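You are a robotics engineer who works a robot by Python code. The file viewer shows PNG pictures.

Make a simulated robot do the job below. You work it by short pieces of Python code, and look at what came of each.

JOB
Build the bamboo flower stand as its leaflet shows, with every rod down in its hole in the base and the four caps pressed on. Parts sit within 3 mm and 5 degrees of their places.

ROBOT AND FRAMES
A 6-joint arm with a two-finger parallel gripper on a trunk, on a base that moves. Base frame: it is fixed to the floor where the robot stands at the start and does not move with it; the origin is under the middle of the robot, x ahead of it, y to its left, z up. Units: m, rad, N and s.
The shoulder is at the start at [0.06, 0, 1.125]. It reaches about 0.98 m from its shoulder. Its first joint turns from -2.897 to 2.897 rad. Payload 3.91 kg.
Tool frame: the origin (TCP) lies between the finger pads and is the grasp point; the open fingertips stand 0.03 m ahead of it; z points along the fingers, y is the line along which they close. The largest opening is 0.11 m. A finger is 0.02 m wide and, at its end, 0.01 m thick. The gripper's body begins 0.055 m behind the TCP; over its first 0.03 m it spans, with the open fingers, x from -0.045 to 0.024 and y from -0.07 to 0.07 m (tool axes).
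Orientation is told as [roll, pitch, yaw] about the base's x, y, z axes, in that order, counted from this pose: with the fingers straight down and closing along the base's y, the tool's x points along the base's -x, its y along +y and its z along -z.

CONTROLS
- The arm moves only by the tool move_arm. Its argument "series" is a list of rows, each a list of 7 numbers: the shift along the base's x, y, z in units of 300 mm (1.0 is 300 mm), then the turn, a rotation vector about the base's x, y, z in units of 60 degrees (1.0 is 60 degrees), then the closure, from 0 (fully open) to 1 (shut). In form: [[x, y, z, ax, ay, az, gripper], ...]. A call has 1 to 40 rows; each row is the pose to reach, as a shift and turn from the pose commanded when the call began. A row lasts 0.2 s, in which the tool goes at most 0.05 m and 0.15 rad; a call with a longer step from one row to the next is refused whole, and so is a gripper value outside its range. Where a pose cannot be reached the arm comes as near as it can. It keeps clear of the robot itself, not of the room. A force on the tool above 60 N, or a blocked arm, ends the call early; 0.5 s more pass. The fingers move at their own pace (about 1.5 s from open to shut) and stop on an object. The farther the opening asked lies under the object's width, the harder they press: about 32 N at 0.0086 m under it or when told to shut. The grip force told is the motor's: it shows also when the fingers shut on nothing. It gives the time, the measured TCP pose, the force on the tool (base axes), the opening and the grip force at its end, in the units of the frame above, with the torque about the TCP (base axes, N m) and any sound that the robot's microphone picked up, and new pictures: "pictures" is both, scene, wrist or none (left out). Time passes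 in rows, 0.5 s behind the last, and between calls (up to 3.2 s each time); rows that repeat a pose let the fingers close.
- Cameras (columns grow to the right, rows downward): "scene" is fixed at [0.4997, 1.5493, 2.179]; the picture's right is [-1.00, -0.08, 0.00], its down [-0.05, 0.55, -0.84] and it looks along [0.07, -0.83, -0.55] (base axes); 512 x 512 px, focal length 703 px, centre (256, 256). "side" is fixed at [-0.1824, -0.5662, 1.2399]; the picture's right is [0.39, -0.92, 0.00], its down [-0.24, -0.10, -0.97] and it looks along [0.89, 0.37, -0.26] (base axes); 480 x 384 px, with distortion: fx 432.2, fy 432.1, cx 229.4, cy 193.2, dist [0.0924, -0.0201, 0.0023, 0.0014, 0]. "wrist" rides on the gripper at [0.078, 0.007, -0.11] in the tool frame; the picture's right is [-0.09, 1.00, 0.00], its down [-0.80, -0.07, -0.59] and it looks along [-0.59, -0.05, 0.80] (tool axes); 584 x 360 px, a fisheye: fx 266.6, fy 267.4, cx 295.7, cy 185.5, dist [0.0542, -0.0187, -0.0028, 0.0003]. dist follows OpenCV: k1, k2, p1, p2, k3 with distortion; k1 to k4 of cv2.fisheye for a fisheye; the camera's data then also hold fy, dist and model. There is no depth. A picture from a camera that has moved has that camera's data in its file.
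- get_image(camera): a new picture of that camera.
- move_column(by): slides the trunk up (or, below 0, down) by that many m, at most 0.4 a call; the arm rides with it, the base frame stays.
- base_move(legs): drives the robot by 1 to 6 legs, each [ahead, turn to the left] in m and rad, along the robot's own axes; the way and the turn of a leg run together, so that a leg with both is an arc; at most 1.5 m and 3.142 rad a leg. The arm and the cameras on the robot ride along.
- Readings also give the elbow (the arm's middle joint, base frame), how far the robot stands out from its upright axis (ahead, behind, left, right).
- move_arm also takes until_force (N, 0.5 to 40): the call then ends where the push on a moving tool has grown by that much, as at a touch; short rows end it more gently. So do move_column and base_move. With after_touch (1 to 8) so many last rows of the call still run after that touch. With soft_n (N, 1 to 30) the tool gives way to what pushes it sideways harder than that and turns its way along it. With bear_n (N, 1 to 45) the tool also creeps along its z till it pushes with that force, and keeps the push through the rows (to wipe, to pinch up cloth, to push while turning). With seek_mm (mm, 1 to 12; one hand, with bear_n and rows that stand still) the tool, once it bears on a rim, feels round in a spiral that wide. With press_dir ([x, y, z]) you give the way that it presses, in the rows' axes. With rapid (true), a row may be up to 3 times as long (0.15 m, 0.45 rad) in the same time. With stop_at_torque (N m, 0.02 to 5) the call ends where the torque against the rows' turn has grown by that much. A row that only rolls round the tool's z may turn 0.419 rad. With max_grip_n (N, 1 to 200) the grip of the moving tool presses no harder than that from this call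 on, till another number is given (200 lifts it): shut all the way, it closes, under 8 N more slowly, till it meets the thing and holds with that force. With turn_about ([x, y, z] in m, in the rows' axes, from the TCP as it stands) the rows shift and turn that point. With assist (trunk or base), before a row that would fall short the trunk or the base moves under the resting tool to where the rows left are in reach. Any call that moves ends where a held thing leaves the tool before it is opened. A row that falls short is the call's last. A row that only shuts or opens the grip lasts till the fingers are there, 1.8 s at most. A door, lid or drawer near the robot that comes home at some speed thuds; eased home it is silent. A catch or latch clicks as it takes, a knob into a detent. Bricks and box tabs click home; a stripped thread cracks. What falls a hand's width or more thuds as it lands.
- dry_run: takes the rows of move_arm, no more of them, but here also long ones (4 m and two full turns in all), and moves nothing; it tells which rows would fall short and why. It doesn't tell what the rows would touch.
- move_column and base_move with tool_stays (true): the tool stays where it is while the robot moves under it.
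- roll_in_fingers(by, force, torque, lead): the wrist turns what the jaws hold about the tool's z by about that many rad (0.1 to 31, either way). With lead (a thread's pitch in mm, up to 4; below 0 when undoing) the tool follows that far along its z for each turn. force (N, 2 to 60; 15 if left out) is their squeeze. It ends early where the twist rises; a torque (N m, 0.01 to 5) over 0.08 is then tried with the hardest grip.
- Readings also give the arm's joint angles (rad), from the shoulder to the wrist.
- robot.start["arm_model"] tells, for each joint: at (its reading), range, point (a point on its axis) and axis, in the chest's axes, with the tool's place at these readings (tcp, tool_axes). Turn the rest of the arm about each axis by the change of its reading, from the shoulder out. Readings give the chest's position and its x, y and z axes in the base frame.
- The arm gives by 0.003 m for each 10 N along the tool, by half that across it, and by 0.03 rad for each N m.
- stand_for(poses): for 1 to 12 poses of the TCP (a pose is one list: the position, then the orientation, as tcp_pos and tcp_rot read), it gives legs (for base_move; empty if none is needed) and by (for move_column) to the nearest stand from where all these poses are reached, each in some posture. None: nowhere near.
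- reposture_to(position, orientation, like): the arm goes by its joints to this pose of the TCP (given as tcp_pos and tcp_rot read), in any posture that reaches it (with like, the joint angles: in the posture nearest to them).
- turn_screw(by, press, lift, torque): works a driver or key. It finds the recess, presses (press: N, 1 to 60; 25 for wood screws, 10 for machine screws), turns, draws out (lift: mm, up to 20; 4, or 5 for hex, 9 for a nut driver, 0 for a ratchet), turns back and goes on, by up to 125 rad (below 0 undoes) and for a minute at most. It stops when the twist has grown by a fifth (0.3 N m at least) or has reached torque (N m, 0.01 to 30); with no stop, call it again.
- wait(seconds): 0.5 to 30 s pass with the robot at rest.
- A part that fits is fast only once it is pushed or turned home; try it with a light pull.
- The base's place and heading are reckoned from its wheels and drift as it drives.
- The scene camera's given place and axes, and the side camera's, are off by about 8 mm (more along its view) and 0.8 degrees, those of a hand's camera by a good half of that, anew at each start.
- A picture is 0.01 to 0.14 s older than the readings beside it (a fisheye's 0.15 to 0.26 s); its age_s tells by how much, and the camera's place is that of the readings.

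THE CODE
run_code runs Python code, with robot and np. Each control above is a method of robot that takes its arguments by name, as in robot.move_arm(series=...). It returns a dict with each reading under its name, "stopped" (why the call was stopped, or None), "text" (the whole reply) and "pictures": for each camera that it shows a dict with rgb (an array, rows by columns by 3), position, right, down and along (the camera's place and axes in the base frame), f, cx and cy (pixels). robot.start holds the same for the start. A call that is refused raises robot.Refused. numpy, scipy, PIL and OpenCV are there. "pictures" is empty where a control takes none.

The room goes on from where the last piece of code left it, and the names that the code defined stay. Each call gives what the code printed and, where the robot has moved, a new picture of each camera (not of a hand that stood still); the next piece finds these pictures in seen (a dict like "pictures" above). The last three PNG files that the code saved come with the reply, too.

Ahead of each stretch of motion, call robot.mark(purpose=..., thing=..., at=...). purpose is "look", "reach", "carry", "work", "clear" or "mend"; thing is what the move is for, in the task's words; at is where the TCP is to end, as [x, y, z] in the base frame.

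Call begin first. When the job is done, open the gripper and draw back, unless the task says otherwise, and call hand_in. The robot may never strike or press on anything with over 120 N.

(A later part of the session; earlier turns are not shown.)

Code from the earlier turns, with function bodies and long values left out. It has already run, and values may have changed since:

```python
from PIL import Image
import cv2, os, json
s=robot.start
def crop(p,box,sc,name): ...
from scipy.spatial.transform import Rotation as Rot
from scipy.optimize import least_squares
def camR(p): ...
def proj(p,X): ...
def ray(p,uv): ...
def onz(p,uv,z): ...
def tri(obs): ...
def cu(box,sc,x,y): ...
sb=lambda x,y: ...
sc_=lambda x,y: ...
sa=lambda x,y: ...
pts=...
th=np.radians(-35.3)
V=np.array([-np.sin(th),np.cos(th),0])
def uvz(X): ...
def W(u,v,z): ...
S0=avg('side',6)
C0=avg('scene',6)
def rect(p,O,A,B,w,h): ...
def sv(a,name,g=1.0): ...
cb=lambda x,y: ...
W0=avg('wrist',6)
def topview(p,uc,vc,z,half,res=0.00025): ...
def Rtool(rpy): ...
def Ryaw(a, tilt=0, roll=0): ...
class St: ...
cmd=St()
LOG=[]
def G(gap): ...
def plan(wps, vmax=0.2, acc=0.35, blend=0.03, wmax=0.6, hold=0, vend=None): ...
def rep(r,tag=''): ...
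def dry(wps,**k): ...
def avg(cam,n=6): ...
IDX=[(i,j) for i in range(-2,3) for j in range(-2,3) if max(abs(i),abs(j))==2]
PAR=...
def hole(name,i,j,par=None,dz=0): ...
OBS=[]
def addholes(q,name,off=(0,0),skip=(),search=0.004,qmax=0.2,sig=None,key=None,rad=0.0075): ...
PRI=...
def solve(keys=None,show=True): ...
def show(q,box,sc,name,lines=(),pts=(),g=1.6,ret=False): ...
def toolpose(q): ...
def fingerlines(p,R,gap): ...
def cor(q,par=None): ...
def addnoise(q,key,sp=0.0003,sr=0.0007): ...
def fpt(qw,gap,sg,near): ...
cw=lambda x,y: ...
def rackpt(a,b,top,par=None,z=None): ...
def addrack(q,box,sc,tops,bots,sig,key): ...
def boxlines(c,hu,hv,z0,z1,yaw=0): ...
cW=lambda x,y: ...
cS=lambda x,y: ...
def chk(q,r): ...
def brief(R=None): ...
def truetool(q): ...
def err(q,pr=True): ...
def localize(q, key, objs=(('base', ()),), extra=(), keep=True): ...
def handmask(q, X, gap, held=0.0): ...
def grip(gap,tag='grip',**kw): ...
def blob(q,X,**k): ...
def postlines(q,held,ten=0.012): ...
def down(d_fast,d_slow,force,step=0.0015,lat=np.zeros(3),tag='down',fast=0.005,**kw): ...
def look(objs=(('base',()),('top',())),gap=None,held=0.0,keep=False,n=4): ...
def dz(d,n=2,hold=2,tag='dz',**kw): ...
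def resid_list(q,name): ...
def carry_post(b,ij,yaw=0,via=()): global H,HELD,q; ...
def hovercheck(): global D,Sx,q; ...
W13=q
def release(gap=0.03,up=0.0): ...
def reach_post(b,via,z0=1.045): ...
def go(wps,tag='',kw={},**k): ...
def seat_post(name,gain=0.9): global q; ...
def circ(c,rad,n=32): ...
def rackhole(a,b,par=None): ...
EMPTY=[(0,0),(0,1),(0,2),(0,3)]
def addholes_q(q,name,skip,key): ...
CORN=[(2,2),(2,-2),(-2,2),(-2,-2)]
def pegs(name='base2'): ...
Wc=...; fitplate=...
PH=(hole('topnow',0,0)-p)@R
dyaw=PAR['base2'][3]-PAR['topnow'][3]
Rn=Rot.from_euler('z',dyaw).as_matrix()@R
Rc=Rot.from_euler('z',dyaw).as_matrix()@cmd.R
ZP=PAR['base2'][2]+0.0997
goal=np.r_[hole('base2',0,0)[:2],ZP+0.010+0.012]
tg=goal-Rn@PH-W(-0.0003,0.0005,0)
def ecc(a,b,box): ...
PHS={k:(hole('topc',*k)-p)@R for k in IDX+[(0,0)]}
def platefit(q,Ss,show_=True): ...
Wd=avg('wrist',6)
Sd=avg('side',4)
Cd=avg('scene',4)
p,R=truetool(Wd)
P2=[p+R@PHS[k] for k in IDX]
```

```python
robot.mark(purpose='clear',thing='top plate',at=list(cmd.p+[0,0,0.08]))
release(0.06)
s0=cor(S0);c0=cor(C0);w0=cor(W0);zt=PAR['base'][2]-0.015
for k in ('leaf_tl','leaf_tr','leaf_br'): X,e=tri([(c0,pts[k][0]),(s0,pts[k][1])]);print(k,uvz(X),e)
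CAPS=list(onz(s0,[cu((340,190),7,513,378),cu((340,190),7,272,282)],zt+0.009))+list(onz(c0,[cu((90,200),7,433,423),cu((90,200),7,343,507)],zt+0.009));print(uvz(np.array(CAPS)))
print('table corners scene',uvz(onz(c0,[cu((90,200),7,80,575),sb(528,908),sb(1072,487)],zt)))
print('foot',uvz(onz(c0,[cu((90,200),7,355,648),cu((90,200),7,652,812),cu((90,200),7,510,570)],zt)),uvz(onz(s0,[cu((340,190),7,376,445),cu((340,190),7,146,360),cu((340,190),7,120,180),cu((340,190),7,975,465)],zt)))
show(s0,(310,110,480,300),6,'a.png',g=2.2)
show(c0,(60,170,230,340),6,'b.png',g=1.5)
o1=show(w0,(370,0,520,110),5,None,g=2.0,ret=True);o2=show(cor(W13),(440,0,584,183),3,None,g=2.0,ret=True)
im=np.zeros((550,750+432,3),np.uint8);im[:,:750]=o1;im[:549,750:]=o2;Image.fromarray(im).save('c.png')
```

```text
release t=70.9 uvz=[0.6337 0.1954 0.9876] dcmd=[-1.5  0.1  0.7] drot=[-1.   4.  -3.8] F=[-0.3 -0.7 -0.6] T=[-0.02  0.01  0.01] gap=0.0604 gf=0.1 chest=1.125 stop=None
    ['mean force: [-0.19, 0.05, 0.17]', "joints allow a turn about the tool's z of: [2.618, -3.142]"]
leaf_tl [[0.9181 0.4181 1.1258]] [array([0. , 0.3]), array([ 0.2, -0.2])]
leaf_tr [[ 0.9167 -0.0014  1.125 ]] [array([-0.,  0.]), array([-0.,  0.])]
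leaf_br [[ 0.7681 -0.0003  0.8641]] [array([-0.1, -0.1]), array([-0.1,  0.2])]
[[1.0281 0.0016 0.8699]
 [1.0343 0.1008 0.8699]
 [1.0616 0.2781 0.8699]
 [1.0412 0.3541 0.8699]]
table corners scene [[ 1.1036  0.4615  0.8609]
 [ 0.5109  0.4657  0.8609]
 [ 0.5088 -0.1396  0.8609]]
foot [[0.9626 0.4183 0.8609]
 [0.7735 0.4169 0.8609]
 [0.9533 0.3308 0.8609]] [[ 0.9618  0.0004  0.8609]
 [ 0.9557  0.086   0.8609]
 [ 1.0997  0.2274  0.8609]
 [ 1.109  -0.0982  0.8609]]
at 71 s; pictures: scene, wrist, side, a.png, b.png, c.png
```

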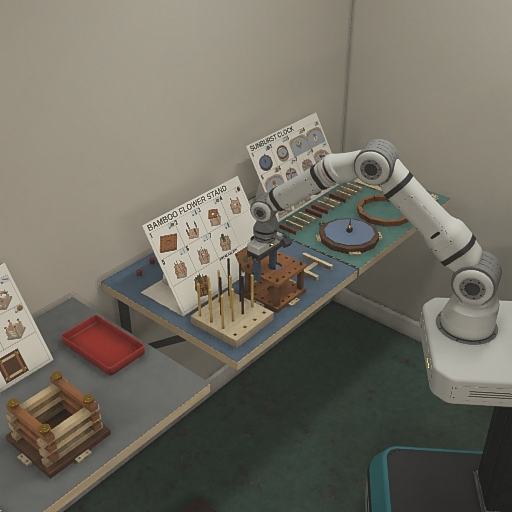

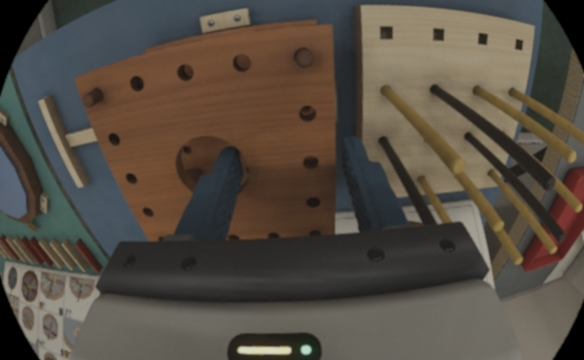

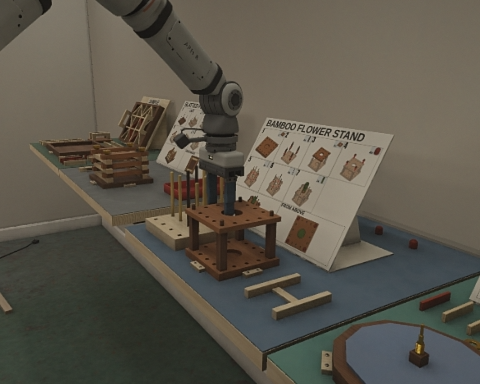

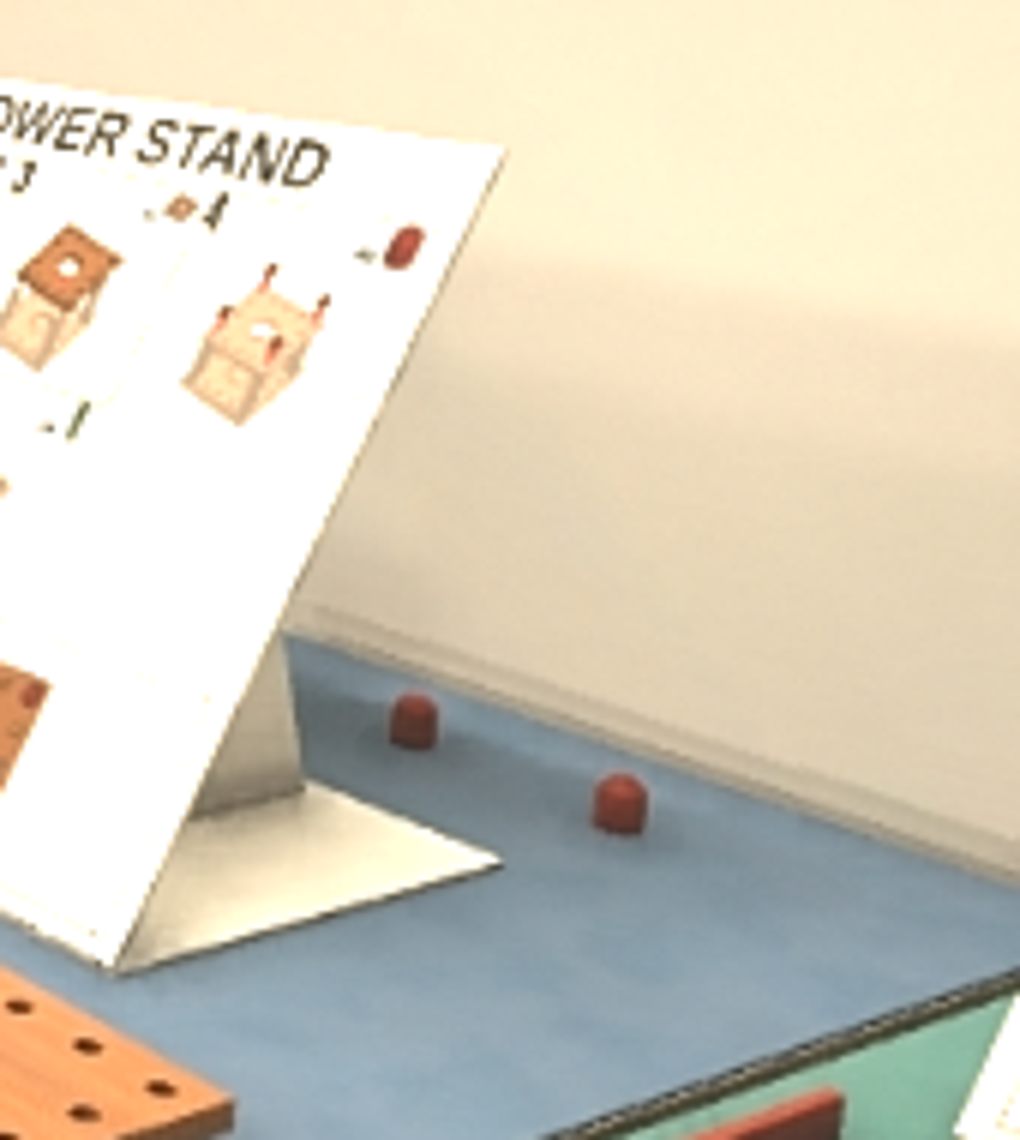

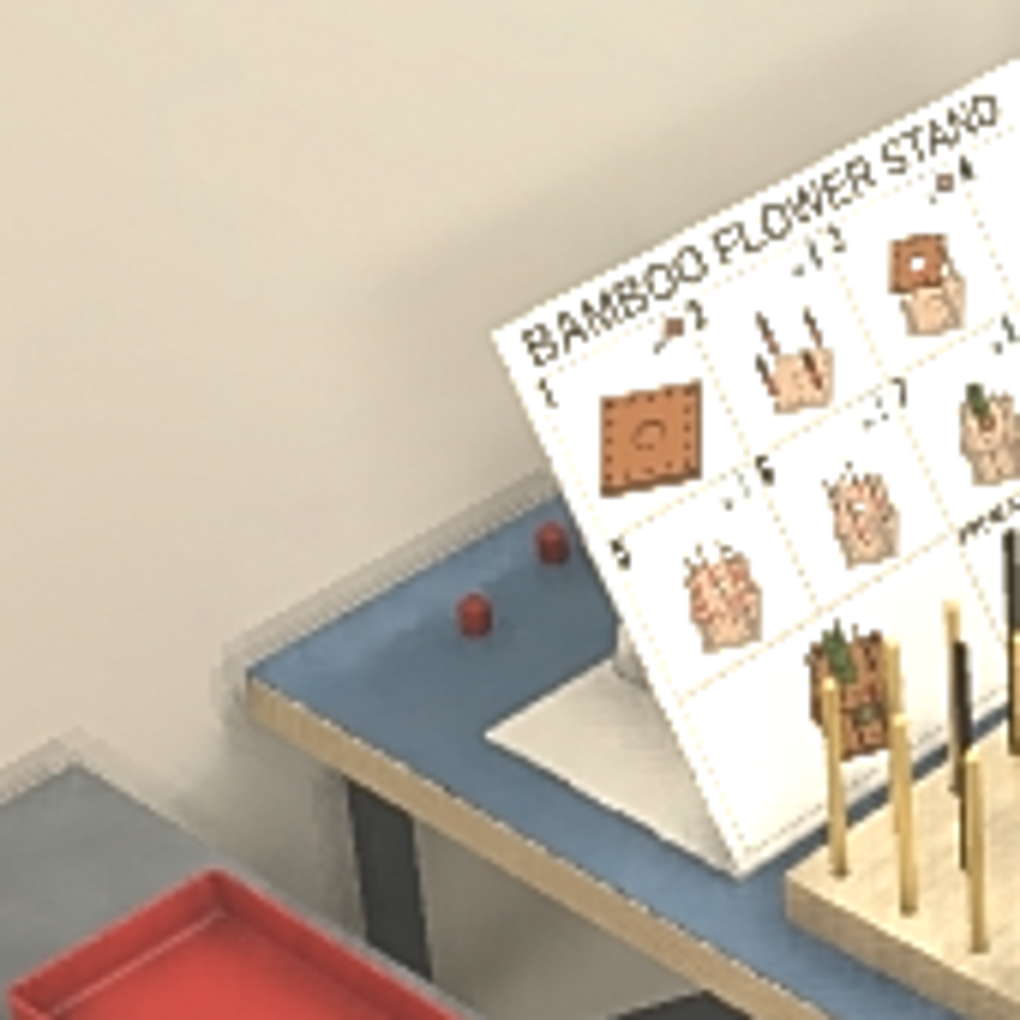

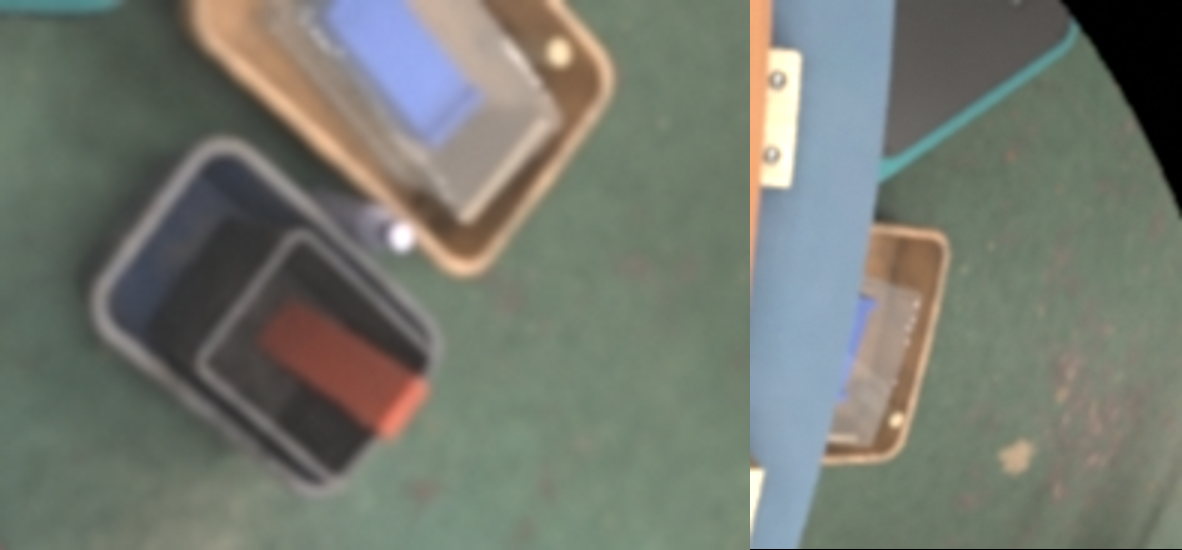

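```python
w13=cor(W13)
for a,b in (((492.0,14.5),(489.7,151.2)),((481.3,9.9),(488.2,139.5))): X,e=tri([(w0,np.array(a)),(w13,np.array(b))]);print('bin',uvz(X),e)
zb=X[2]
for z in (0.1,0.15,0.2): print(z,'brown',uvz(onz(w0,[[407,3],[462,54]],z)),uvz(onz(w13,[[504,77],[481,74]],z)),'grey',uvz(onz(w0,[[388,60],[413,27],[433,98]],z)))
print('robot base',onz(w13,[[484,59],[548,12]],0.2),onz(w0,[[370,2],[393,1]],0.2))
def onv(p,uv,v): d=ray(p,uv);t=(v-p['position']@V)/(d@V);return p['position']+d*t[:,None]
print('strut',uvz(onv(s0,[cu((310,110),6,302,790),cu((310,110),6,283,635)],0.086)))
AM=s['arm_model']
def fk(qj):
    Rm=np.eye(3);t=np.zeros(3);pts_=[];axs=[]
    for k in range(7):
        pt=Rm@np.array(AM['point'][k])+t;ax=Rm@np.array(AM['axis'][k]);pts_.append(pt);axs.append(ax)
        if k==2: continue
        Rk=Rot.from_rotvec(ax/np.linalg.norm(ax)*(qj[k]-AM['at'][k])).as_matrix();Rm=Rk@Rm;t=Rk@(t-pt)+pt
    return Rm@np.array(AM['tcp'])+t,Rm@np.array(AM['tool_axes']).T,np.array(pts_),np.array(axs)
print(fk(LOG[-1]['r']['joint angles'])[0]+LOG[-1]['r']['chest position'],LOG[-1]['r']['tcp_pos'])
def ik(p,R,chest,head,q0=None):
    Rh=Rot.from_euler('z',head).as_matrix();pl=Rh.T@(p-chest);Rl=Rh.T@R
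    q0=np.array([-np.arctan2(pl[1],pl[0]-0.06),0.3,0,1.7,0,1.1,0]) if q0 is None else q0
    I=[0,1,3,4,5,6]
    def f(x):
        qq=np.zeros(7);qq[I]=x;a,b,_,_=fk(qq);return np.r_[a-pl,0.2*Rot.from_matrix(b@Rl.T).as_rotvec()]
    rg=np.array(AM['range'])[I];Rr=least_squares(f,np.clip(q0[I],rg[:,0]+1e-3,rg[:,1]-1e-3),bounds=(rg[:,0],rg[:,1]));qq=np.zeros(7);qq[I]=Rr.x
    _,_,P_,A_=fk(qq);return qq,P_@Rh.T+chest,A_@Rh.T,np.linalg.norm(Rr.fun)
UW=1.105;UE=0.920;ZE=1.126
def boxpts(lo,hi,n=5): g=np.meshgrid(*[np.linspace(a,b,n) for a,b in zip(lo,hi)]);return np.stack([x.ravel() for x in g],1)
HAND=np.vstack([boxpts((-0.024,-0.067,-0.1),(0.024,0.067,-0.055)),boxpts((-0.045,-0.03,-0.11),(0,0.03,-0.055)),boxpts((0.068,-0.007,-0.137),(0.104,0.021,-0.1)),boxpts((-0.01,-0.032,-0.055),(0.01,0.032,0.03)),
   np.array([[0.04*np.cos(a),0.04*np.sin(a),z] for a in np.linspace(0,6.28,16) for z in (-0.1,-0.13,-0.16,-0.19,-0.22)])])
def segd(Pq,a,b):
    a=np.array(a);b=np.array(b);t=np.clip((Pq-a)@(b-a)/((b-a)@(b-a)),0,1);return np.linalg.norm(Pq-a-t[:,None]*(b-a),axis=1)
def leafd(X):
    Q=uvz(X);uz=Q[:,[0,2]]
    d1=np.hypot(segd(uz,(0.768,0.864),(UE,ZE)),np.clip(np.abs(Q[:,1]-0.209)-0.21,0,None))
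    d2=np.hypot(segd(uz,(0.957,0.861),(0.905,1.1)),np.clip(np.abs(Q[:,1]-0.209)-0.124,0,None))
    return np.minimum(d1,d2)
def clear(p,R,chest,head):
    qq,P_,A_,e=ik(p,R,chest,head);wr=P_[5];fa=np.array([wr-A_[4]*t for t in np.linspace(0,0.33,60)]);rad=np.interp(np.linspace(0,0.33,60),[0,0.04,0.2,0.33],[0.04,0.036,0.039,0.05])
    Hh=p+HAND@R.T
    return dict(ik=round(e*1000,1),arm=round((leafd(fa)-rad).min()*1000),hand=round(leafd(Hh).min()*1000),wall=round((UW-max(uvz(Hh)[:,0].max(),uvz(wr)[0,0]+0.042))*1000),q=qq.round(2))
for us,vs in ((0.32,0.10),(0.32,0.05),(0.30,0.10)):
    ch=W(us,vs,1.185);print(us,vs)
    for c,yw,tl in zip(CAPS,(30,25,0,0),(0,0,-7,-2)):
        print('  ',clear(np.r_[c[:2],0.895],Ryaw(yw,tl),ch,th))
for zc in (1.0,0.95,0.9):
  print(zc,[(clear(W(u,v,z),Ryaw(0),W(0.32,0.1,zc),th)['ik'],clear(W(u,v,z),Ryaw(0),W(0.32,0.1,zc),th)['q'][[1,3,5]].tolist()) for u,v,z in ((0.576,0.091,0.995),(0.576,0.15,1.12))])
```

```text
bin [[-0.2077  0.7233  0.1178]] [array([0.6, 0.3]), array([-0.2, -0.6])]
bin [[-0.1782  0.6607  0.1172]] [array([0.3, 0.1]), array([-0.1, -0.3])]
0.1 brown [[0.0515 0.3606 0.1   ]
 [0.0531 0.7249 0.1   ]] [[-0.2071  0.3616  0.1   ]
 [-0.0727  0.3577  0.1   ]] grey [[0.3091 0.4415 0.1   ]
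 [0.1196 0.4457 0.1   ]
 [0.3154 0.7467 0.1   ]]
0.15 brown [[0.0645 0.3451 0.15  ]
 [0.0661 0.694  0.15  ]] [[-0.1621  0.3498  0.15  ]
 [-0.0344  0.3461  0.15  ]] grey [[0.3112 0.4226 0.15  ]
 [0.1297 0.4266 0.15  ]
 [0.3173 0.7149 0.15  ]]
0.2 brown [[0.0776 0.3296 0.2   ]
 [0.0791 0.6631 0.2   ]] [[-0.117   0.338   0.2   ]
 [ 0.0038  0.3345  0.2   ]] grey [[0.3134 0.4036 0.2   ]
 [0.1399 0.4075 0.2   ]
 [0.3192 0.683  0.2   ]]
robot base [[ 0.1587  0.2254  0.2   ]
 [-0.2551  0.2191  0.2   ]] [[0.2568 0.0741 0.2   ]
 [0.2494 0.1661 0.2   ]]
strut [[0.954  0.086  0.8607]
 [0.9356 0.086  0.9277]]
[ 0.6312 -0.2062  0.9877] [0.6301, -0.2067, 0.9876]
0.32 0.1
   {'ik': np.float64(0.0), 'arm': 23, 'hand': 51, 'wall': 23, 'q': array([ 0.15,  1.08,  0.  ,  1.29,  0.  ,  0.77, -0.67])}
   {'ik': np.float64(0.0), 'arm': 27, 'hand': 10, 'wall': 17, 'q': array([-0.  ,  1.08,  0.  ,  1.3 ,  0.  ,  0.77, -0.43])}
   {'ik': np.float64(0.0), 'arm': 22, 'hand': 15, 'wall': 5, 'q': array([-0.26,  1.14,  0.  ,  1.16, -0.05,  0.72,  0.3 ])}
   {'ik': np.float64(0.0), 'arm': 16, 'hand': 15, 'wall': 21, 'q': array([-0.37,  1.2 ,  0.  ,  1.03, -0.02,  0.88,  0.38])}
0.32 0.05
   {'ik': np.float64(0.0), 'arm': 24, 'hand': 51, 'wall': 23, 'q': array([ 0.07,  1.07,  0.  ,  1.32,  0.  ,  0.75, -0.6 ])}
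   {'ik': np.float64(0.0), 'arm': 27, 'hand': 10, 'wall': 17, 'q': array([-0.08,  1.08,  0.  ,  1.29,  0.  ,  0.77, -0.36])}
   {'ik': np.float64(0.0), 'arm': 18, 'hand': 15, 'wall': 5, 'q': array([-0.33,  1.18,  0.  ,  1.07, -0.06,  0.77,  0.37])}
   {'ik': np.float64(0.0), 'arm': 9, 'hand': 15, 'wall': 21, 'q': array([-0.44,  1.26,  0.  ,  0.9 , -0.02,  0.95,  0.45])}
0.3 0.1
   {'ik': np.float64(0.0), 'arm': 18, 'hand': 51, 'wall': 23, 'q': array([ 0.15,  1.13,  0.  ,  1.19,  0.  ,  0.83, -0.67])}
   {'ik': np.float64(0.0), 'arm': 21, 'hand': 10, 'wall': 17, 'q': array([-0.  ,  1.12,  0.  ,  1.19,  0.  ,  0.82, -0.43])}
   {'ik': np.float64(0.0), 'arm': 15, 'hand': 15, 'wall': 5, 'q': array([-0.26,  1.19,  0.  ,  1.05, -0.04,  0.79,  0.29])}
   {'ik': np.float64(0.0), 'arm': 8, 'hand': 15, 'wall': 21, 'q': array([-0.36,  1.25,  0.  ,  0.91, -0.02,  0.95,  0.37])}
1.0 [(np.float64(10.2), [-0.39, 2.57, 1.0]), (np.float64(0.0), [-0.52, 2.31, 1.36])]
0.95 [(np.float64(0.0), [-0.49, 2.49, 1.14]), (np.float64(0.0), [-0.53, 2.17, 1.5])]
0.9 [(np.float64(0.0), [-0.53, 2.38, 1.3]), (np.float64(0.0), [-0.52, 2.03, 1.63])]
at 71 s; pictures: none, as the robot has not moved
```

```python
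def foot(hl,hw,ch,n=12):
    c=[(hl,hw-ch),(hl-ch,hw),(-hl+ch,hw),(-hl,hw-ch),(-hl,-hw+ch),(-hl+ch,-hw),(hl-ch,-hw),(hl,-hw+ch),(hl,hw-ch)]
    return np.vstack([np.linspace(c[k],c[k+1],n*3) for k in range(8)])
FB=foot(0.26,0.263,0.06);FT=foot(0.168,0.21,0.035)
def rectd(Pq,u0,u1,v0,v1): return np.hypot(np.clip(np.maximum(u0-Pq[:,0],Pq[:,0]-u1),0,None),np.clip(np.maximum(v0-Pq[:,1],Pq[:,1]-v1),0,None))
def sim(legs):
    x=np.zeros(2);h=-th;out=[]
    for d,a in legs:
        for k in range(40):
            h+=a/80;x=x+d/40*np.array([np.cos(h),np.sin(h)]);h+=a/80;Rm=np.array([[np.cos(h),-np.sin(h)],[np.sin(h),np.cos(h)]])
            B=x+FB@Rm.T;T=x+FT@Rm.T;out.append((rectd(B,-0.2,0.057,0.355,0.72).min(),rectd(B,0.124,0.31,0.434,0.73).min(),0.509-T[:,0].max()))
    return x,np.degrees(h),np.min(out,0),out[0]
for legs in ([[0.335,th]],[[0.07,-0.30],[0.16,0.0],[0.10,th+0.30]],[[0.10,-0.31],[0.23,th+0.31+0.01]],[[0.06,-0.27],[0.27,th+0.27+0.01]],[[0.06,-0.27],[0.17,-0.04],[0.10,th+0.31]]): print(legs,sim(legs))
```

```text
[[0.335, np.float64(-0.6161012259539983)]] (array([0.3142, 0.1   ]), np.float64(1.1927080055488188e-15), array([0.008 , 0.0466, 0.0268]), (np.float64(0.02020996916672141), np.float64(0.11603629586473746), np.float64(0.2646243848657879)))
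[[0.07, -0.3], [0.16, 0.0], [0.1, np.float64(-0.3161012259539983)]] (array([0.3127, 0.0968]), np.float64(3.975693351829396e-14), array([0.0159, 0.0427, 0.0283]), (np.float64(0.023872069793559048), np.float64(0.1204843019255996), np.float64(0.2696815548029049)))
[[0.1, -0.31], [0.23, np.float64(-0.2961012259539983)]] (array([0.3155, 0.0804]), np.float64(0.5729577951308361), array([0.013 , 0.0716, 0.0238]), (np.float64(0.023444672860285454), np.float64(0.11994280022510906), np.float64(0.2690795408868037)))
[[0.06, -0.27], [0.27, np.float64(-0.3361012259539983)]] (array([0.3175, 0.0753]), np.float64(0.5729577951307386), array([0.0163, 0.0773, 0.0217]), (np.float64(0.024005105241290403), np.float64(0.12064654526654317), np.float64(0.2698508727231712)))
[[0.06, -0.27], [0.17, -0.04], [0.1, np.float64(-0.3061012259539983)]] (array([0.3125, 0.0973]), np.float64(-9.362757843558228e-14), array([0.0151, 0.0434, 0.0285]), (np.float64(0.024005105241290403), np.float64(0.12064654526654317), np.float64(0.2698508727231712)))
at 71 s; pictures: none, as the robot has not moved
```

```python
r=go([(cmd.p+[0,0,0.07],None,None),(W(0.615,0.215,1.19),Ryaw(50),0.04)],'lift',vmax=0.22,blend=0.04,hold=0,wmax=0.7)
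robot.mark(purpose='reach',thing='first cap',at=list(np.r_[CAPS[0][:2],0.893]))
r=robot.move_column(by=0.058);cmd.p=cmd.p+[0,0,0.058];rep(r,'column');print(r['trunk travel left (down, up)'],r['robot x, y, heading'],r['stands out'])
pre=dict(p=cmd.p.copy(),R=cmd.R.copy(),r=r)
r=robot.base_move(legs=[[0.07,-0.30],[0.16,0.0],[0.10,float(th+0.30)]]);print(r['text'])
post=r
```

```text
lift t=74.3 uvz=[0.6128 0.2169 1.1893] dcmd=[-2.2  1.9 -0.7] drot=[-0.5 -2.2  4.4] F=[0.2 0.  0.2] T=[ 0.02 -0.01  0.02] gap=0.0406 gf=0.0 chest=1.125 stop=None
    ["joints allow a turn about the tool's z of: [3.491, -2.443]"]
column t=75.6 uvz=[0.6121 0.215  1.2467] dcmd=[-2.9  0.  -1.3] drot=[ 0.8 -0.6  3.4] F=[-0.2  0.7  0.4] T=[ 0.    0.01 -0.02] gap=0.0406 gf=0.0 chest=1.1825 stop=None
[-0.608, 0.002] [0.0019, 0.0031, 0.005] [0.673, 0.26, 0.263, 0.263]
t: 80.0
tcp_pos: [0.7092, -0.6049, 1.2486]
tcp_rot: [0.0, 0.001, -0.389]
contact_force: [-0.3, -0.6, -0.1]
wrist_torque: [0.0, -0.02, 0.02]
finger_gap: 0.0406
grasp_force: 0.0
joint angles: [0.305, 0.503, 0.0, 1.34, -0.003, 1.3, -0.56]
elbow: [0.497, -0.306, 1.5154]
trunk travel left (down, up): [-0.608, 0.002]
robot x, y, heading: [0.3169, -0.0858, -0.643]
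stands out: [0.674, 0.26, 0.263, 0.263]
chest position: [0.3162, -0.0869, 1.183]
chest axes: [[0.7993, -0.6009, -0.0003], [0.6009, 0.7993, 0.0001], [0.0002, -0.0003, 1.0]]
at 80 s; pictures: scene, wrist, side
```

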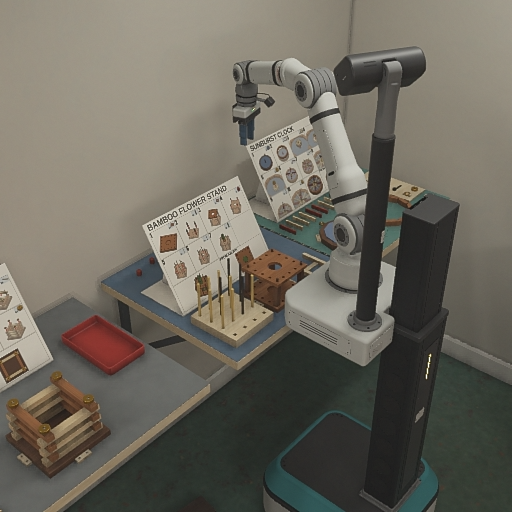

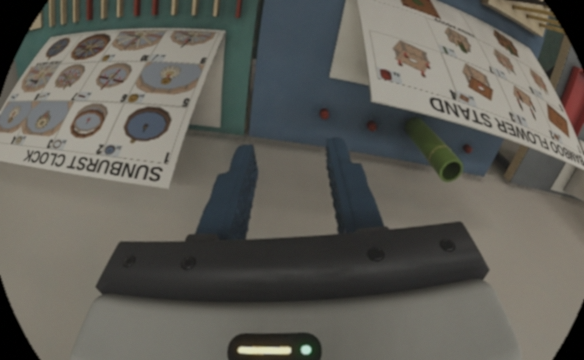

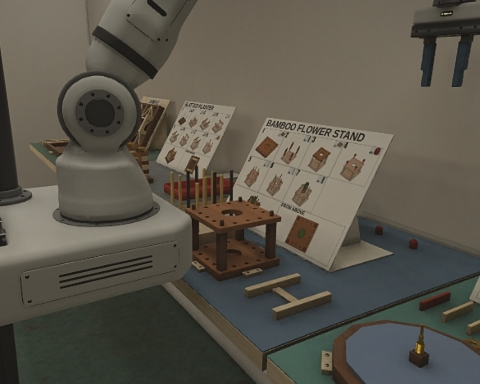

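```python
r=robot.wait(seconds=0.5);print(r['tcp_pos'],r['tcp_rot'],r['robot x, y, heading'],r['chest position']);post=r
We=avg('wrist',8);Se=avg('side',4);Ce=avg('scene',4)
print(uvz(np.array(r['chest position'])),np.degrees(r['robot x, y, heading'][2]-th),uvz(np.array(r['tcp_pos'])))
TLc=tri([(c0,pts['leaf_tl'][0]),(s0,pts['leaf_tl'][1])])[0];TRc=tri([(c0,pts['leaf_tr'][0]),(s0,pts['leaf_tr'][1])])[0];BRc=tri([(c0,pts['leaf_br'][0]),(s0,pts['leaf_br'][1])])[0]
show(cor(We),(240,0,584,200),4.2,'a.png',pts=CAPS+[TLc,TRc,W(0.9618,0.0004,zt)],lines=[[W(1.105,-0.14,zt),W(1.105,0.46,zt)]],g=2.0)
p,R=toolpose(We);L=fingerlines(p,R,0.0406+0.0026)
Image.fromarray(np.hstack([show(cor(Se),(400,10,480,100),9,None,lines=L,g=2.0,ret=True),show(cor(Ce),(220,100,274,154),15,None,lines=L,g=1.7,ret=True)])).save('b.png')
```

```text
[0.7089, -0.6047, 1.2487] [0.0, 0.001, -0.389] [0.3168, -0.0857, -0.643] [0.316, -0.0866, 1.183]
[[0.3079 0.1119 1.183 ]] -1.5411862269119356 [[ 0.928  -0.0839  1.2487]]
at 80 s; pictures: scene, wrist, side, a.png, b.png
```

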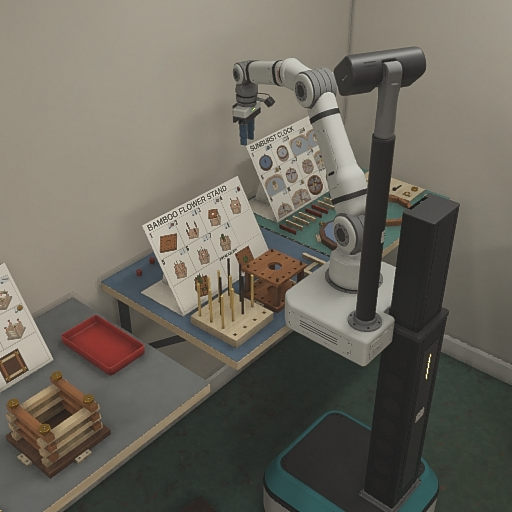

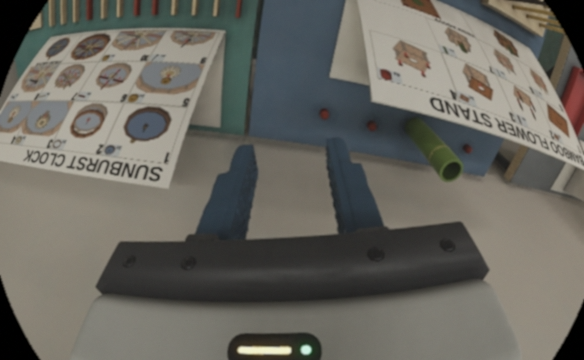

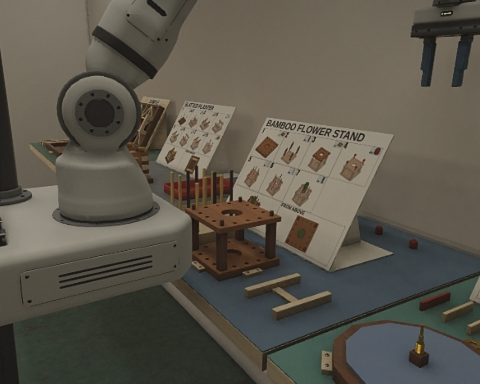

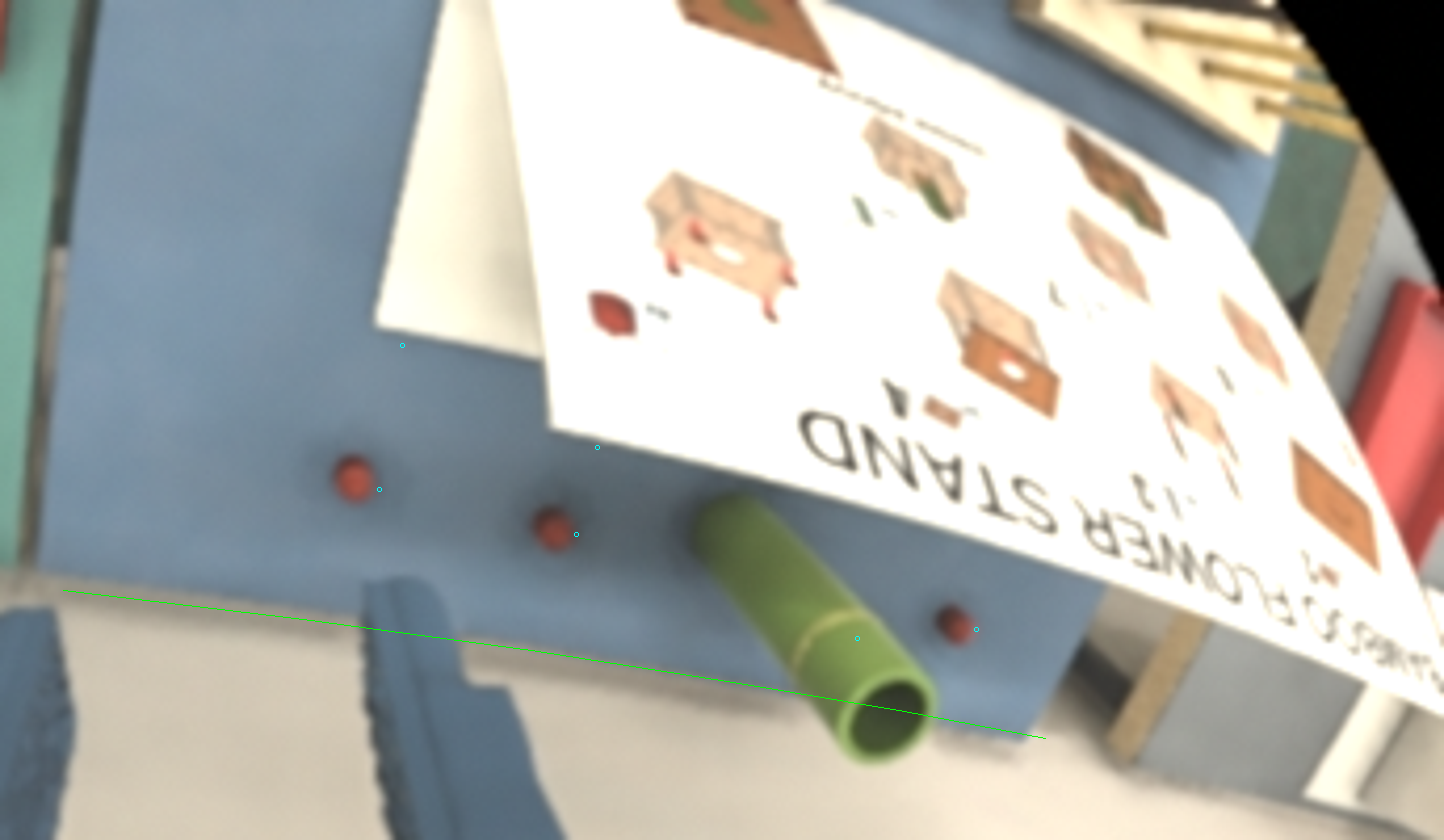

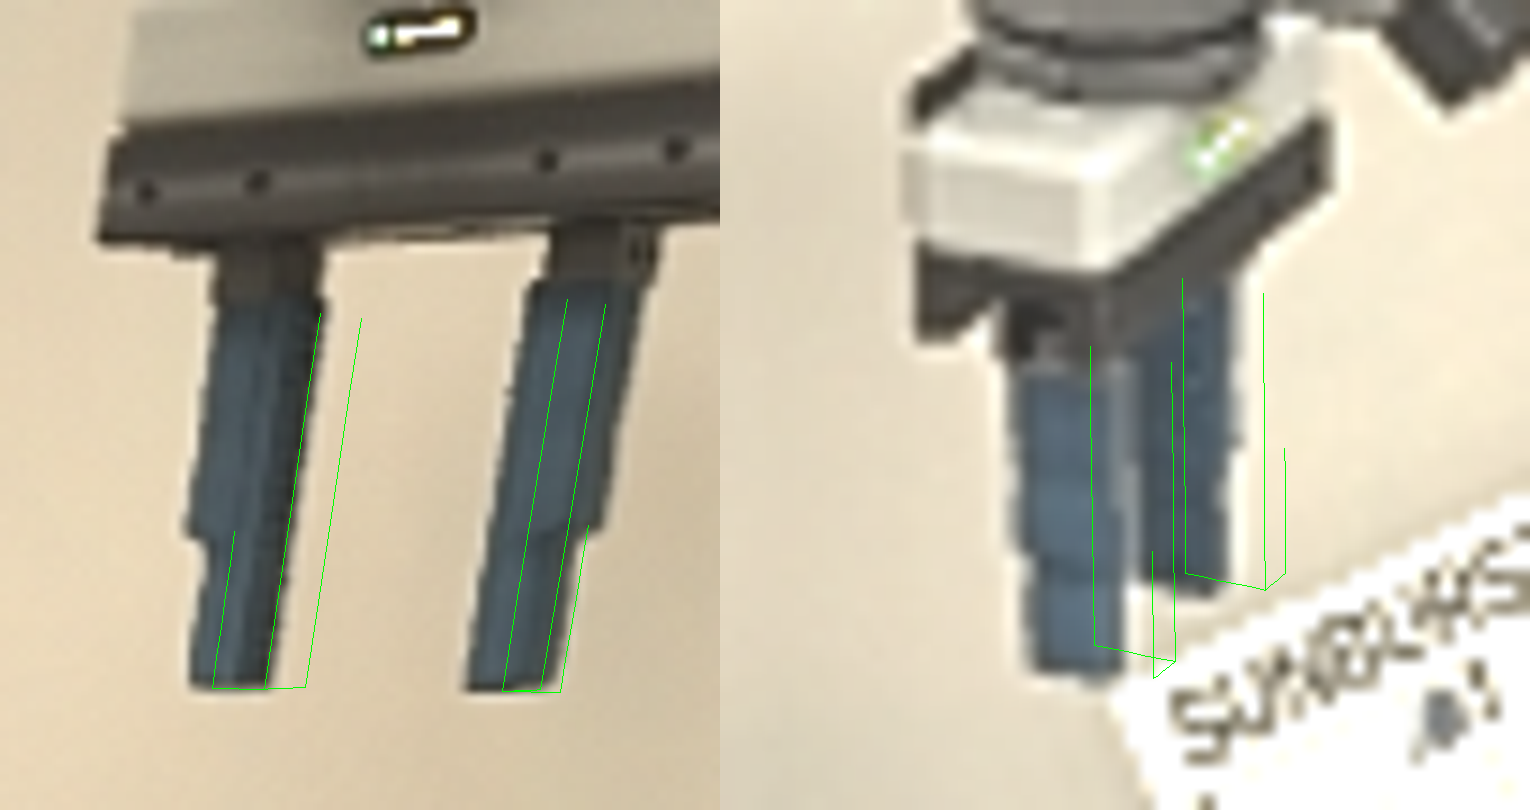

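```python
PIV=np.array([0.3168,-0.0857,0]);DR=np.zeros(3)
def TR_(d=None):
    d=DR if d is None else d;Rz=Rot.from_euler('z',d[2]).as_matrix();return Rz,PIV+W(d[0],d[1],0)-Rz@PIV
def fixq(q,d=None):
    Rz,t=TR_(d);o=dict(q);raw=q.get('raw') or {k:q[k] for k in ('position','right','down','along')};o['raw']=raw
    o['position']=Rz@raw['position']+t
    for k in ('right','down','along'): o[k]=Rz@raw[k]
    return o
cE=lambda x,y:cu((240,0),4.2,x,y)
capside=[cu((340,190),7,513,378),cu((340,190),7,272,282)];capscene=[cu((90,200),7,433,423),cu((90,200),7,343,507)]
def redblob(q,px,rad=7):
    x0,y0=int(round(px[0])),int(round(px[1]));sub=q['rgb'][y0-rad:y0+rad+1,x0-rad:x0+rad+1].astype(float)
    wv=(sub[:,:,0]-sub[:,:,2])/(sub.sum(2)+1);bg=np.median(np.r_[wv[0],wv[-1],wv[:,0],wv[:,-1]]);wv=np.clip((wv-bg)/(wv.max()-bg)-0.15,0,0.6)
    yy,xx=np.mgrid[-rad:rad+1,-rad:rad+1];return np.array([x0+(wv*xx).sum()/wv.sum(),y0+(wv*yy).sum()/wv.sum()])
capside=[redblob(S0,x) for x in capside];capscene=[redblob(C0,x,5) for x in capscene];capw=[redblob(We,cE(*x),8) for x in ((354,479),(553,529),(955,625))]
print(capside,capscene,capw)
def fdr(x):
    q=fixq(We,x[:3]);PAR['tmp']=x[3:9];q['nk']='tmp';qc=cor(q);p,R=truetool(q);zc=x[9];C=[W(x[10+2*k],x[11+2*k],zc) for k in range(4)];out=[]
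    for X,px,sg in [(W(0.9618,0.0004,zt+0.001),cE(376,326),1.0),(TRc,cE(552,428),1.0),(C[0],capw[0],.2),(C[1],capw[1],.2),(C[3],capw[2],.2),(rackhole(3,1),cE(1152,31),.6),(rackhole(3,2),cE(1211,68),.6),(rackhole(3,3),cE(1264,105),.6)]: out.append((proj(qc,X)[0]-px)/sg)
    for k in (0,1): out.append((proj(s0,C[k])[0]-capside[k])/.3);out.append((proj(c0,C[2+k])[0]-capscene[k])/.3)
    g=0.0203+0.0013;F=lambda a,b:p+R@np.array([a*0.0095,b*g,0.0298])
    for cam,X,px in [(s0,F(-1,1),cu((400,10),9,268,689)),(s0,F(1,-1),cu((400,10),9,465,690)),(c0,F(-1,-1),cu((220,100),15,420,580)),(c0,F(1,1),cu((220,100),15,405,668))]: out.append((proj(cam,X)[0]-px)/.5)
    return np.r_[np.concatenate(out),x[3:9]/PRI['nW0'],(zc-zt-0.0095)/0.0015]
Rr=least_squares(fdr,np.r_[np.zeros(9),zt+0.009,uvz(np.array(CAPS))[:,:2].ravel()],loss='soft_l1',x_scale=0.001);print((Rr.x*1000).round(1),'\n',Rr.fun.round(1),'\n',(np.sqrt(np.diag(np.linalg.inv(Rr.jac.T@Rr.jac)))*1000).round(1))
DR=Rr.x[:3].copy();CAPS=[W(Rr.x[10+2*k],Rr.x[11+2*k],Rr.x[9]) for k in range(4)]
We=fixq(We);addnoise(We,'We');PAR['nWe']=Rr.x[3:9].copy();we=cor(We)
print('wall foot',uvz(onz(we,[cE(40,571),cE(350,613),cE(700,672),cE(1025,742)],zt)))
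print('tube foot',uvz(onz(we,[cE(696,535),cE(735,494),cE(708,506)],zt)))
for z in (1.02,1.04,1.06): T4=onz(we,[cE(838,732),cE(937,703),cE(895,675),cE(878,764)],z);print(z,uvz(T4.mean(0)),np.linalg.norm(T4[0]-T4[1]),np.linalg.norm(T4[2]-T4[3]))
```

```text
[array([412.8849, 243.5044]), array([378.6456, 229.5094])] [array([151.7017, 259.8491]), array([138.6442, 272.1144])] [array([324.0291, 113.7247]), array([371.6009, 125.7745]), array([467.5129, 148.6467])]
[   1.8    1.    16.4    0.    -0.1    0.2    0.9    0.5    0.4  869.5 1029.6    2.2 1037.   102.3 1061.6  276.5 1040.6  353.3] 
 [ 1.   1.6  1.3 -1.6  0.1 -0.1 -0.1  0.1  0.2  0.2 -1.1 -0.2 -1.2  0.2 -1.3  0.1  0.2 -0.   0.   0.  -0.3  0.3  0.4 -0.3  0.  -0.6 -0.1  0.1 -0.5  0.5 -0.1
  0.5  0.  -0.2  0.3  0.8  0.4  0.3 -0.6] 
 [1.1 1.6 2.7 0.6 0.6 0.5 1.5 1.2 1.2 0.5 0.9 0.7 0.8 0.7 1.7 1.5 0.7 0.9]
wall foot [[ 1.1023 -0.1385  0.8609]
 [ 1.1021  0.0159  0.8609]
 [ 1.1028  0.211   0.8609]
 [ 1.1071  0.4579  0.8609]]
tube foot [[1.0277 0.1789 0.8609]
 [1.0022 0.1917 0.8609]
 [1.0115 0.1797 0.8609]]
1.02 [[1.0284 0.2068 1.02  ]] 0.04509571605466409 0.042463663164283905
1.04 [[1.0181 0.1895 1.04  ]] 0.042406107650596825 0.03993103622527046
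1.06 [[1.0078 0.1723 1.06  ]] 0.03971649924652949 0.037398409286257095
at 80 s; pictures: none, as the robot has not moved
```

```python
def toR(p): Rz,t=TR_();return Rz.T@(np.array(p)-t)
def fixr(r):
    Rz,t=TR_();o=dict(r)
    o['tcp_pos']=list(Rz@np.array(r['tcp_pos'])+t);o['tcp_rot']=list(Rot.from_matrix(Rz@Rot.from_euler('xyz',r['tcp_rot']).as_matrix()).as_euler('xyz'))
    o['chest']=Rz@np.array(r['chest position'])+t
    for k in ('contact_force','wrist_torque'): o[k]=list(Rz@np.array(r[k]))
    return o
def rrows(rows):
    Rz,_=TR_();return [[float(x) for x in np.r_[Rz.T@np.array(a[:3]),Rz.T@np.array(a[3:6]),a[6]]] for a in rows]
def mv(rows,**kw): return fixr(robot.move_arm(series=rrows(rows),**kw))
def mark(purpose,thing,at): robot.mark(purpose=purpose,thing=thing,at=[float(x) for x in toR(at)])
def go(wps,tag='',kw={},**k):
    k.setdefault('hold',2);rows,end=plan(wps,**k);r=mv(rows,**kw)
    if r['stopped'] is None: cmd.p,cmd.R,cmd.gap=end
    else: cmd.p=np.array(r['tcp_pos']);cmd.R=Rtool(r['tcp_rot']);cmd.gap=end[2]
    rep(r,tag);return r
def dry(wps,**k):
    rows,_=plan(wps,**k);r=robot.dry_run(series=rrows(rows));print(len(rows),r['text'])
def down(d_fast,d_slow,force,step=0.0015,lat=np.zeros(3),tag='down',fast=0.005,**kw):
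    zs=list(np.linspace(0,d_fast,max(1,int(np.ceil(d_fast/fast)))+1)[1:]) if d_fast>0 else []
    nf=max(len(zs),1)
    zs+=list(d_fast+np.linspace(0,d_slow,int(np.ceil(d_slow/step))+1)[1:]) if d_slow>0 else []
    rows=[[float(x) for x in np.r_[(lat*min(1,(k+1)/nf)+[0,0,-z])/0.3,0,0,0,G(cmd.gap)]] for k,z in enumerate(zs)]
    r=mv(rows,until_force=force,**kw)
    if r['stopped'] is None: cmd.p=cmd.p+lat+[0,0,-zs[-1]]
    else: cmd.p=np.r_[(cmd.p+lat)[:2],r['tcp_pos'][2]]
    rep(r,tag);return r
def dz(d,n=2,hold=2,tag='dz',**kw):
    rows=[[0,0,float(d*(k+1)/n/0.3),0,0,0,G(cmd.gap)] for k in range(n)];rows+=[rows[-1]]*hold
    r=mv(rows,**kw)
    if r['stopped'] is None: cmd.p=cmd.p+[0,0,d]
    else: cmd.p=np.r_[cmd.p[:2],r['tcp_pos'][2]]
    rep(r,tag);return r
def grip(gap,tag='grip',**kw):
    r=mv([[0,0,0,0,0,0,G(gap)]],**kw);cmd.gap=gap;rep(r,tag);return r
def release(gap=0.03): return grip(gap,'release')
def wait(t=0.5): r=fixr(robot.wait(seconds=t));rep(r,'wait');return r
def column(by):
    r=fixr(robot.move_column(by=float(by)));cmd.p=cmd.p+[0,0,by];rep(r,'column');return r
_avg=avg
def avg(cam,n=6):
    q=_avg(cam,n);return fixq(q) if cam=='wrist' else q
_rep=rep
def rep(r,tag=''):
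    r=dict(r);r['text']='\n'.join(l for l in r['text'].split('\n') if not l.startswith(('joints allow','stopped in')));_rep(r,tag)
pf=fixr(post);CHEST=pf['chest'].copy();HEAD=post['robot x, y, heading'][2]+DR[2]
p,R=truetool(We);dpsi=Rot.from_matrix(Rtool(pf['tcp_rot'])@pre['R'].T).as_rotvec()[2]
cmd.p=p.copy();cmd.R=Rot.from_euler('z',dpsi).as_matrix()@pre['R'];cmd.gap=0.04
print(uvz(p),uvz(np.array(pf['tcp_pos'])),uvz(CHEST),np.degrees(HEAD-th))
# hand outline from the start pictures
p,R=truetool(W0)
def intool(cam,uv,y):
    d=ray(cam,uv)@R;o=(cam['position']-p)@R;return o+d*((y-o[1])/d[:,1])[:,None]
ch=lambda x,y:cu((330,105),7,x,y)
print('cam housing',intool(c0,[ch(398,505),ch(468,505),ch(432,545),ch(432,455)],0.007));print('box',intool(c0,[ch(92,545)],-0.02),intool(c0,[ch(92,648)],0.02))
print('wrist',intool(c0,[ch(122,480),ch(312,440),ch(112,300)],0.0))
def intoolx(cam,uv,x):
    d=ray(cam,uv)@R;o=(cam['position']-p)@R;return o+d*((x-o[0])/d[:,0])[:,None]
print('rail',intoolx(w0,[[118,242],[462,222],[97,287],[487,272]],0.019))
print('cam in side',intoolx(s0,[cu((80,0),6.5,98,105),cu((80,0),6.5,160,207),cu((80,0),6.5,160,40)],0.1))
print('box corner',uvz(onz(cor(Se),[[183,211]],1.183-0.16)),uvz(onz(cor(Ce),[[286,293],[287,299]],1.183-0.16)))
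```

```text
[[ 0.9336 -0.0725  1.2482]] [[ 0.933  -0.0727  1.2487]] [[0.3098 0.1129 1.183 ]] -0.6026950912010081
cam housing [[ 0.0732  0.007  -0.1232]
 [ 0.1004  0.007  -0.1243]
 [ 0.0881  0.007  -0.1062]
 [ 0.0842  0.007  -0.1455]]
box [[-0.0441 -0.02   -0.087 ]] [[-0.0431  0.02   -0.0614]]
wrist [[-0.0351  0.     -0.1265]
 [ 0.0379  0.     -0.1468]
 [-0.044   0.     -0.2037]]
rail [[ 0.019  -0.0593 -0.0529]
 [ 0.019   0.0587 -0.0528]
 [ 0.019  -0.0579 -0.0725]
 [ 0.019   0.0575 -0.073 ]]
cam in side [[ 0.1     0.0175 -0.1266]
 [ 0.1     0.0056 -0.1094]
 [ 0.1     0.0029 -0.1367]]
box corner [[0.4731 0.0431 1.023 ]] [[0.4701 0.3012 1.023 ]
 [0.4508 0.3213 1.023 ]]
at 80 s; pictures: none, as the robot has not moved
```

```python
UW=1.103
def handpts(gap): return np.vstack([boxpts((-0.023,-0.061,-0.1),(0.023,0.061,-0.053),7),boxpts((-0.045,-0.028,-0.11),(0,0.028,-0.058)),boxpts((0.072,-0.007,-0.145),(0.102,0.021,-0.106)),boxpts((0.03,-0.005,-0.145),(0.08,0.02,-0.115)),
   boxpts((-0.011,-gap/2-0.018,-0.055),(0.011,gap/2+0.018,0.0)),boxpts((-0.01,-gap/2-0.012,0),(0.01,gap/2+0.012,0.03)),
   np.array([[0.04*np.cos(a),0.04*np.sin(a),z] for a in np.linspace(0,6.28,16) for z in (-0.1,-0.13,-0.16,-0.19,-0.22)])])
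TUBE=np.array([1.0222,0.1975])
def tubed(X):
    Q=uvz(X);return np.hypot(np.clip(np.hypot(Q[:,0]-TUBE[0],Q[:,1]-TUBE[1])-0.021,0,None),np.clip(Q[:,2]-1.032,0,None))
def clear(p,R,gap=0.035,chest=None,full=False):
    chest=CHEST if chest is None else chest
    qq,P_,A_,e=ik(p,R,chest,HEAD);wr=P_[5];tt=np.linspace(0,0.33,60);fa=wr-A_[4]*tt[:,None];rad=np.interp(tt,[0,0.04,0.2,0.33],[0.04,0.036,0.039,0.05])
    Hh=p+handpts(gap)@R.T
    o=np.array([e,(leafd(fa)-rad).min(),leafd(Hh).min(),UW-max(uvz(Hh)[:,0].max(),uvz(wr)[0,0]+0.044),tubed(Hh).min()])*1000
    return (o.round(0),qq.round(2)) if full else o.round(0)
def cappose(k,yaw,tilt,dy=0,dx=0):
    R=Ryaw(yaw,tilt);zc=0.0295+0.01*np.sin(np.radians(abs(tilt)))+0.0025-0.0086
    return np.r_[CAPS[k][:2],zt+0.0086]-R@np.array([dx,dy,zc]),R
print('ik arm hand wall tube')
for k in range(4):
    res=[]
    for yaw in range(-40,41,10):
        for tilt in (4,0,-4,-8,-12):
            for dy in ((0,),(0,0.008,0.016),(0,-0.01,-0.018),(0,))[k]:
                p,R=cappose(k,yaw,tilt,dy);c=clear(p,R,0.03+2*abs(dy));res.append((c[1:].min(),yaw,tilt,dy,c))
    res.sort(key=lambda x:-x[0]);print(k)
    for x in res[:7]: print('   ',x)
```

```text
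ik arm hand wall tube
0
    (np.float64(19.0), -30, 0, 0, array([  0.,  19.,  28.,  20., 111.]))
    (np.float64(19.0), -20, 0, 0, array([  0.,  19.,  31.,  22., 109.]))
    (np.float64(19.0), -10, 0, 0, array([  0.,  19.,  45.,  24., 110.]))
    (np.float64(19.0), 0, 0, 0, array([  0.,  19.,  51.,  28., 113.]))
    (np.float64(19.0), 10, 0, 0, array([  0.,  19.,  49.,  24., 112.]))
    (np.float64(19.0), 20, 0, 0, array([  0.,  19.,  51.,  22., 109.]))
    (np.float64(19.0), 30, 0, 0, array([  0.,  19.,  57.,  20., 110.]))
1
    (np.float64(17.0), -40, 0, 0.016, array([ 0., 20., 17., 19., 32.]))
    (np.float64(15.0), 30, -8, 0.016, array([ 0., 15., 34., 15., 29.]))
    (np.float64(14.0), -40, 0, 0.008, array([ 0., 22., 22., 14., 29.]))
    (np.float64(14.0), -40, -4, 0.008, array([ 0., 17., 14., 18., 21.]))
    (np.float64(14.0), -30, 0, 0.008, array([ 0., 22., 14., 17., 22.]))
    (np.float64(14.0), 20, -4, 0.016, array([ 0., 20., 16., 14., 29.]))
    (np.float64(14.0), 30, -4, 0.008, array([ 0., 20., 26., 14., 20.]))
2
    (np.float64(8.0), 0, -8, -0.018, array([ 0., 15., 12.,  8., 15.]))
    (np.float64(8.0), 30, -8, -0.018, array([ 0., 14.,  9.,  8., 13.]))
    (np.float64(7.0), 0, -8, -0.01, array([ 0., 15., 12.,  8.,  7.]))
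    (np.float64(7.0), 10, -8, -0.018, array([ 0., 14.,  7.,  7., 10.]))
    (np.float64(7.0), 40, -12, -0.018, array([ 0.,  9.,  7.,  9., 11.]))
    (np.float64(6.0), -20, -12, 0, array([0., 9., 8., 7., 6.]))
    (np.float64(6.0), -10, -12, -0.018, array([ 0.,  8.,  6.,  7., 21.]))
3
    (np.float64(13.0), -10, 0, 0, array([ 0., 13., 33., 13., 75.]))
    (np.float64(13.0), 0, 0, 0, array([ 0., 13., 18., 17., 74.]))
    (np.float64(13.0), 10, 0, 0, array([ 0., 13., 13., 13., 71.]))
    (np.float64(10.0), -20, 0, 0, array([ 0., 13., 51., 10., 72.]))
    (np.float64(10.0), 20, 0, 0, array([ 0., 13., 12., 10., 71.]))
    (np.float64(10.0), 40, -4, 0, array([ 0., 11., 13., 10., 74.]))
    (np.float64(9.0), -40, -4, 0, array([ 0.,  9., 40., 10., 77.]))
at 80 s; pictures: none, as the robot has not moved
```

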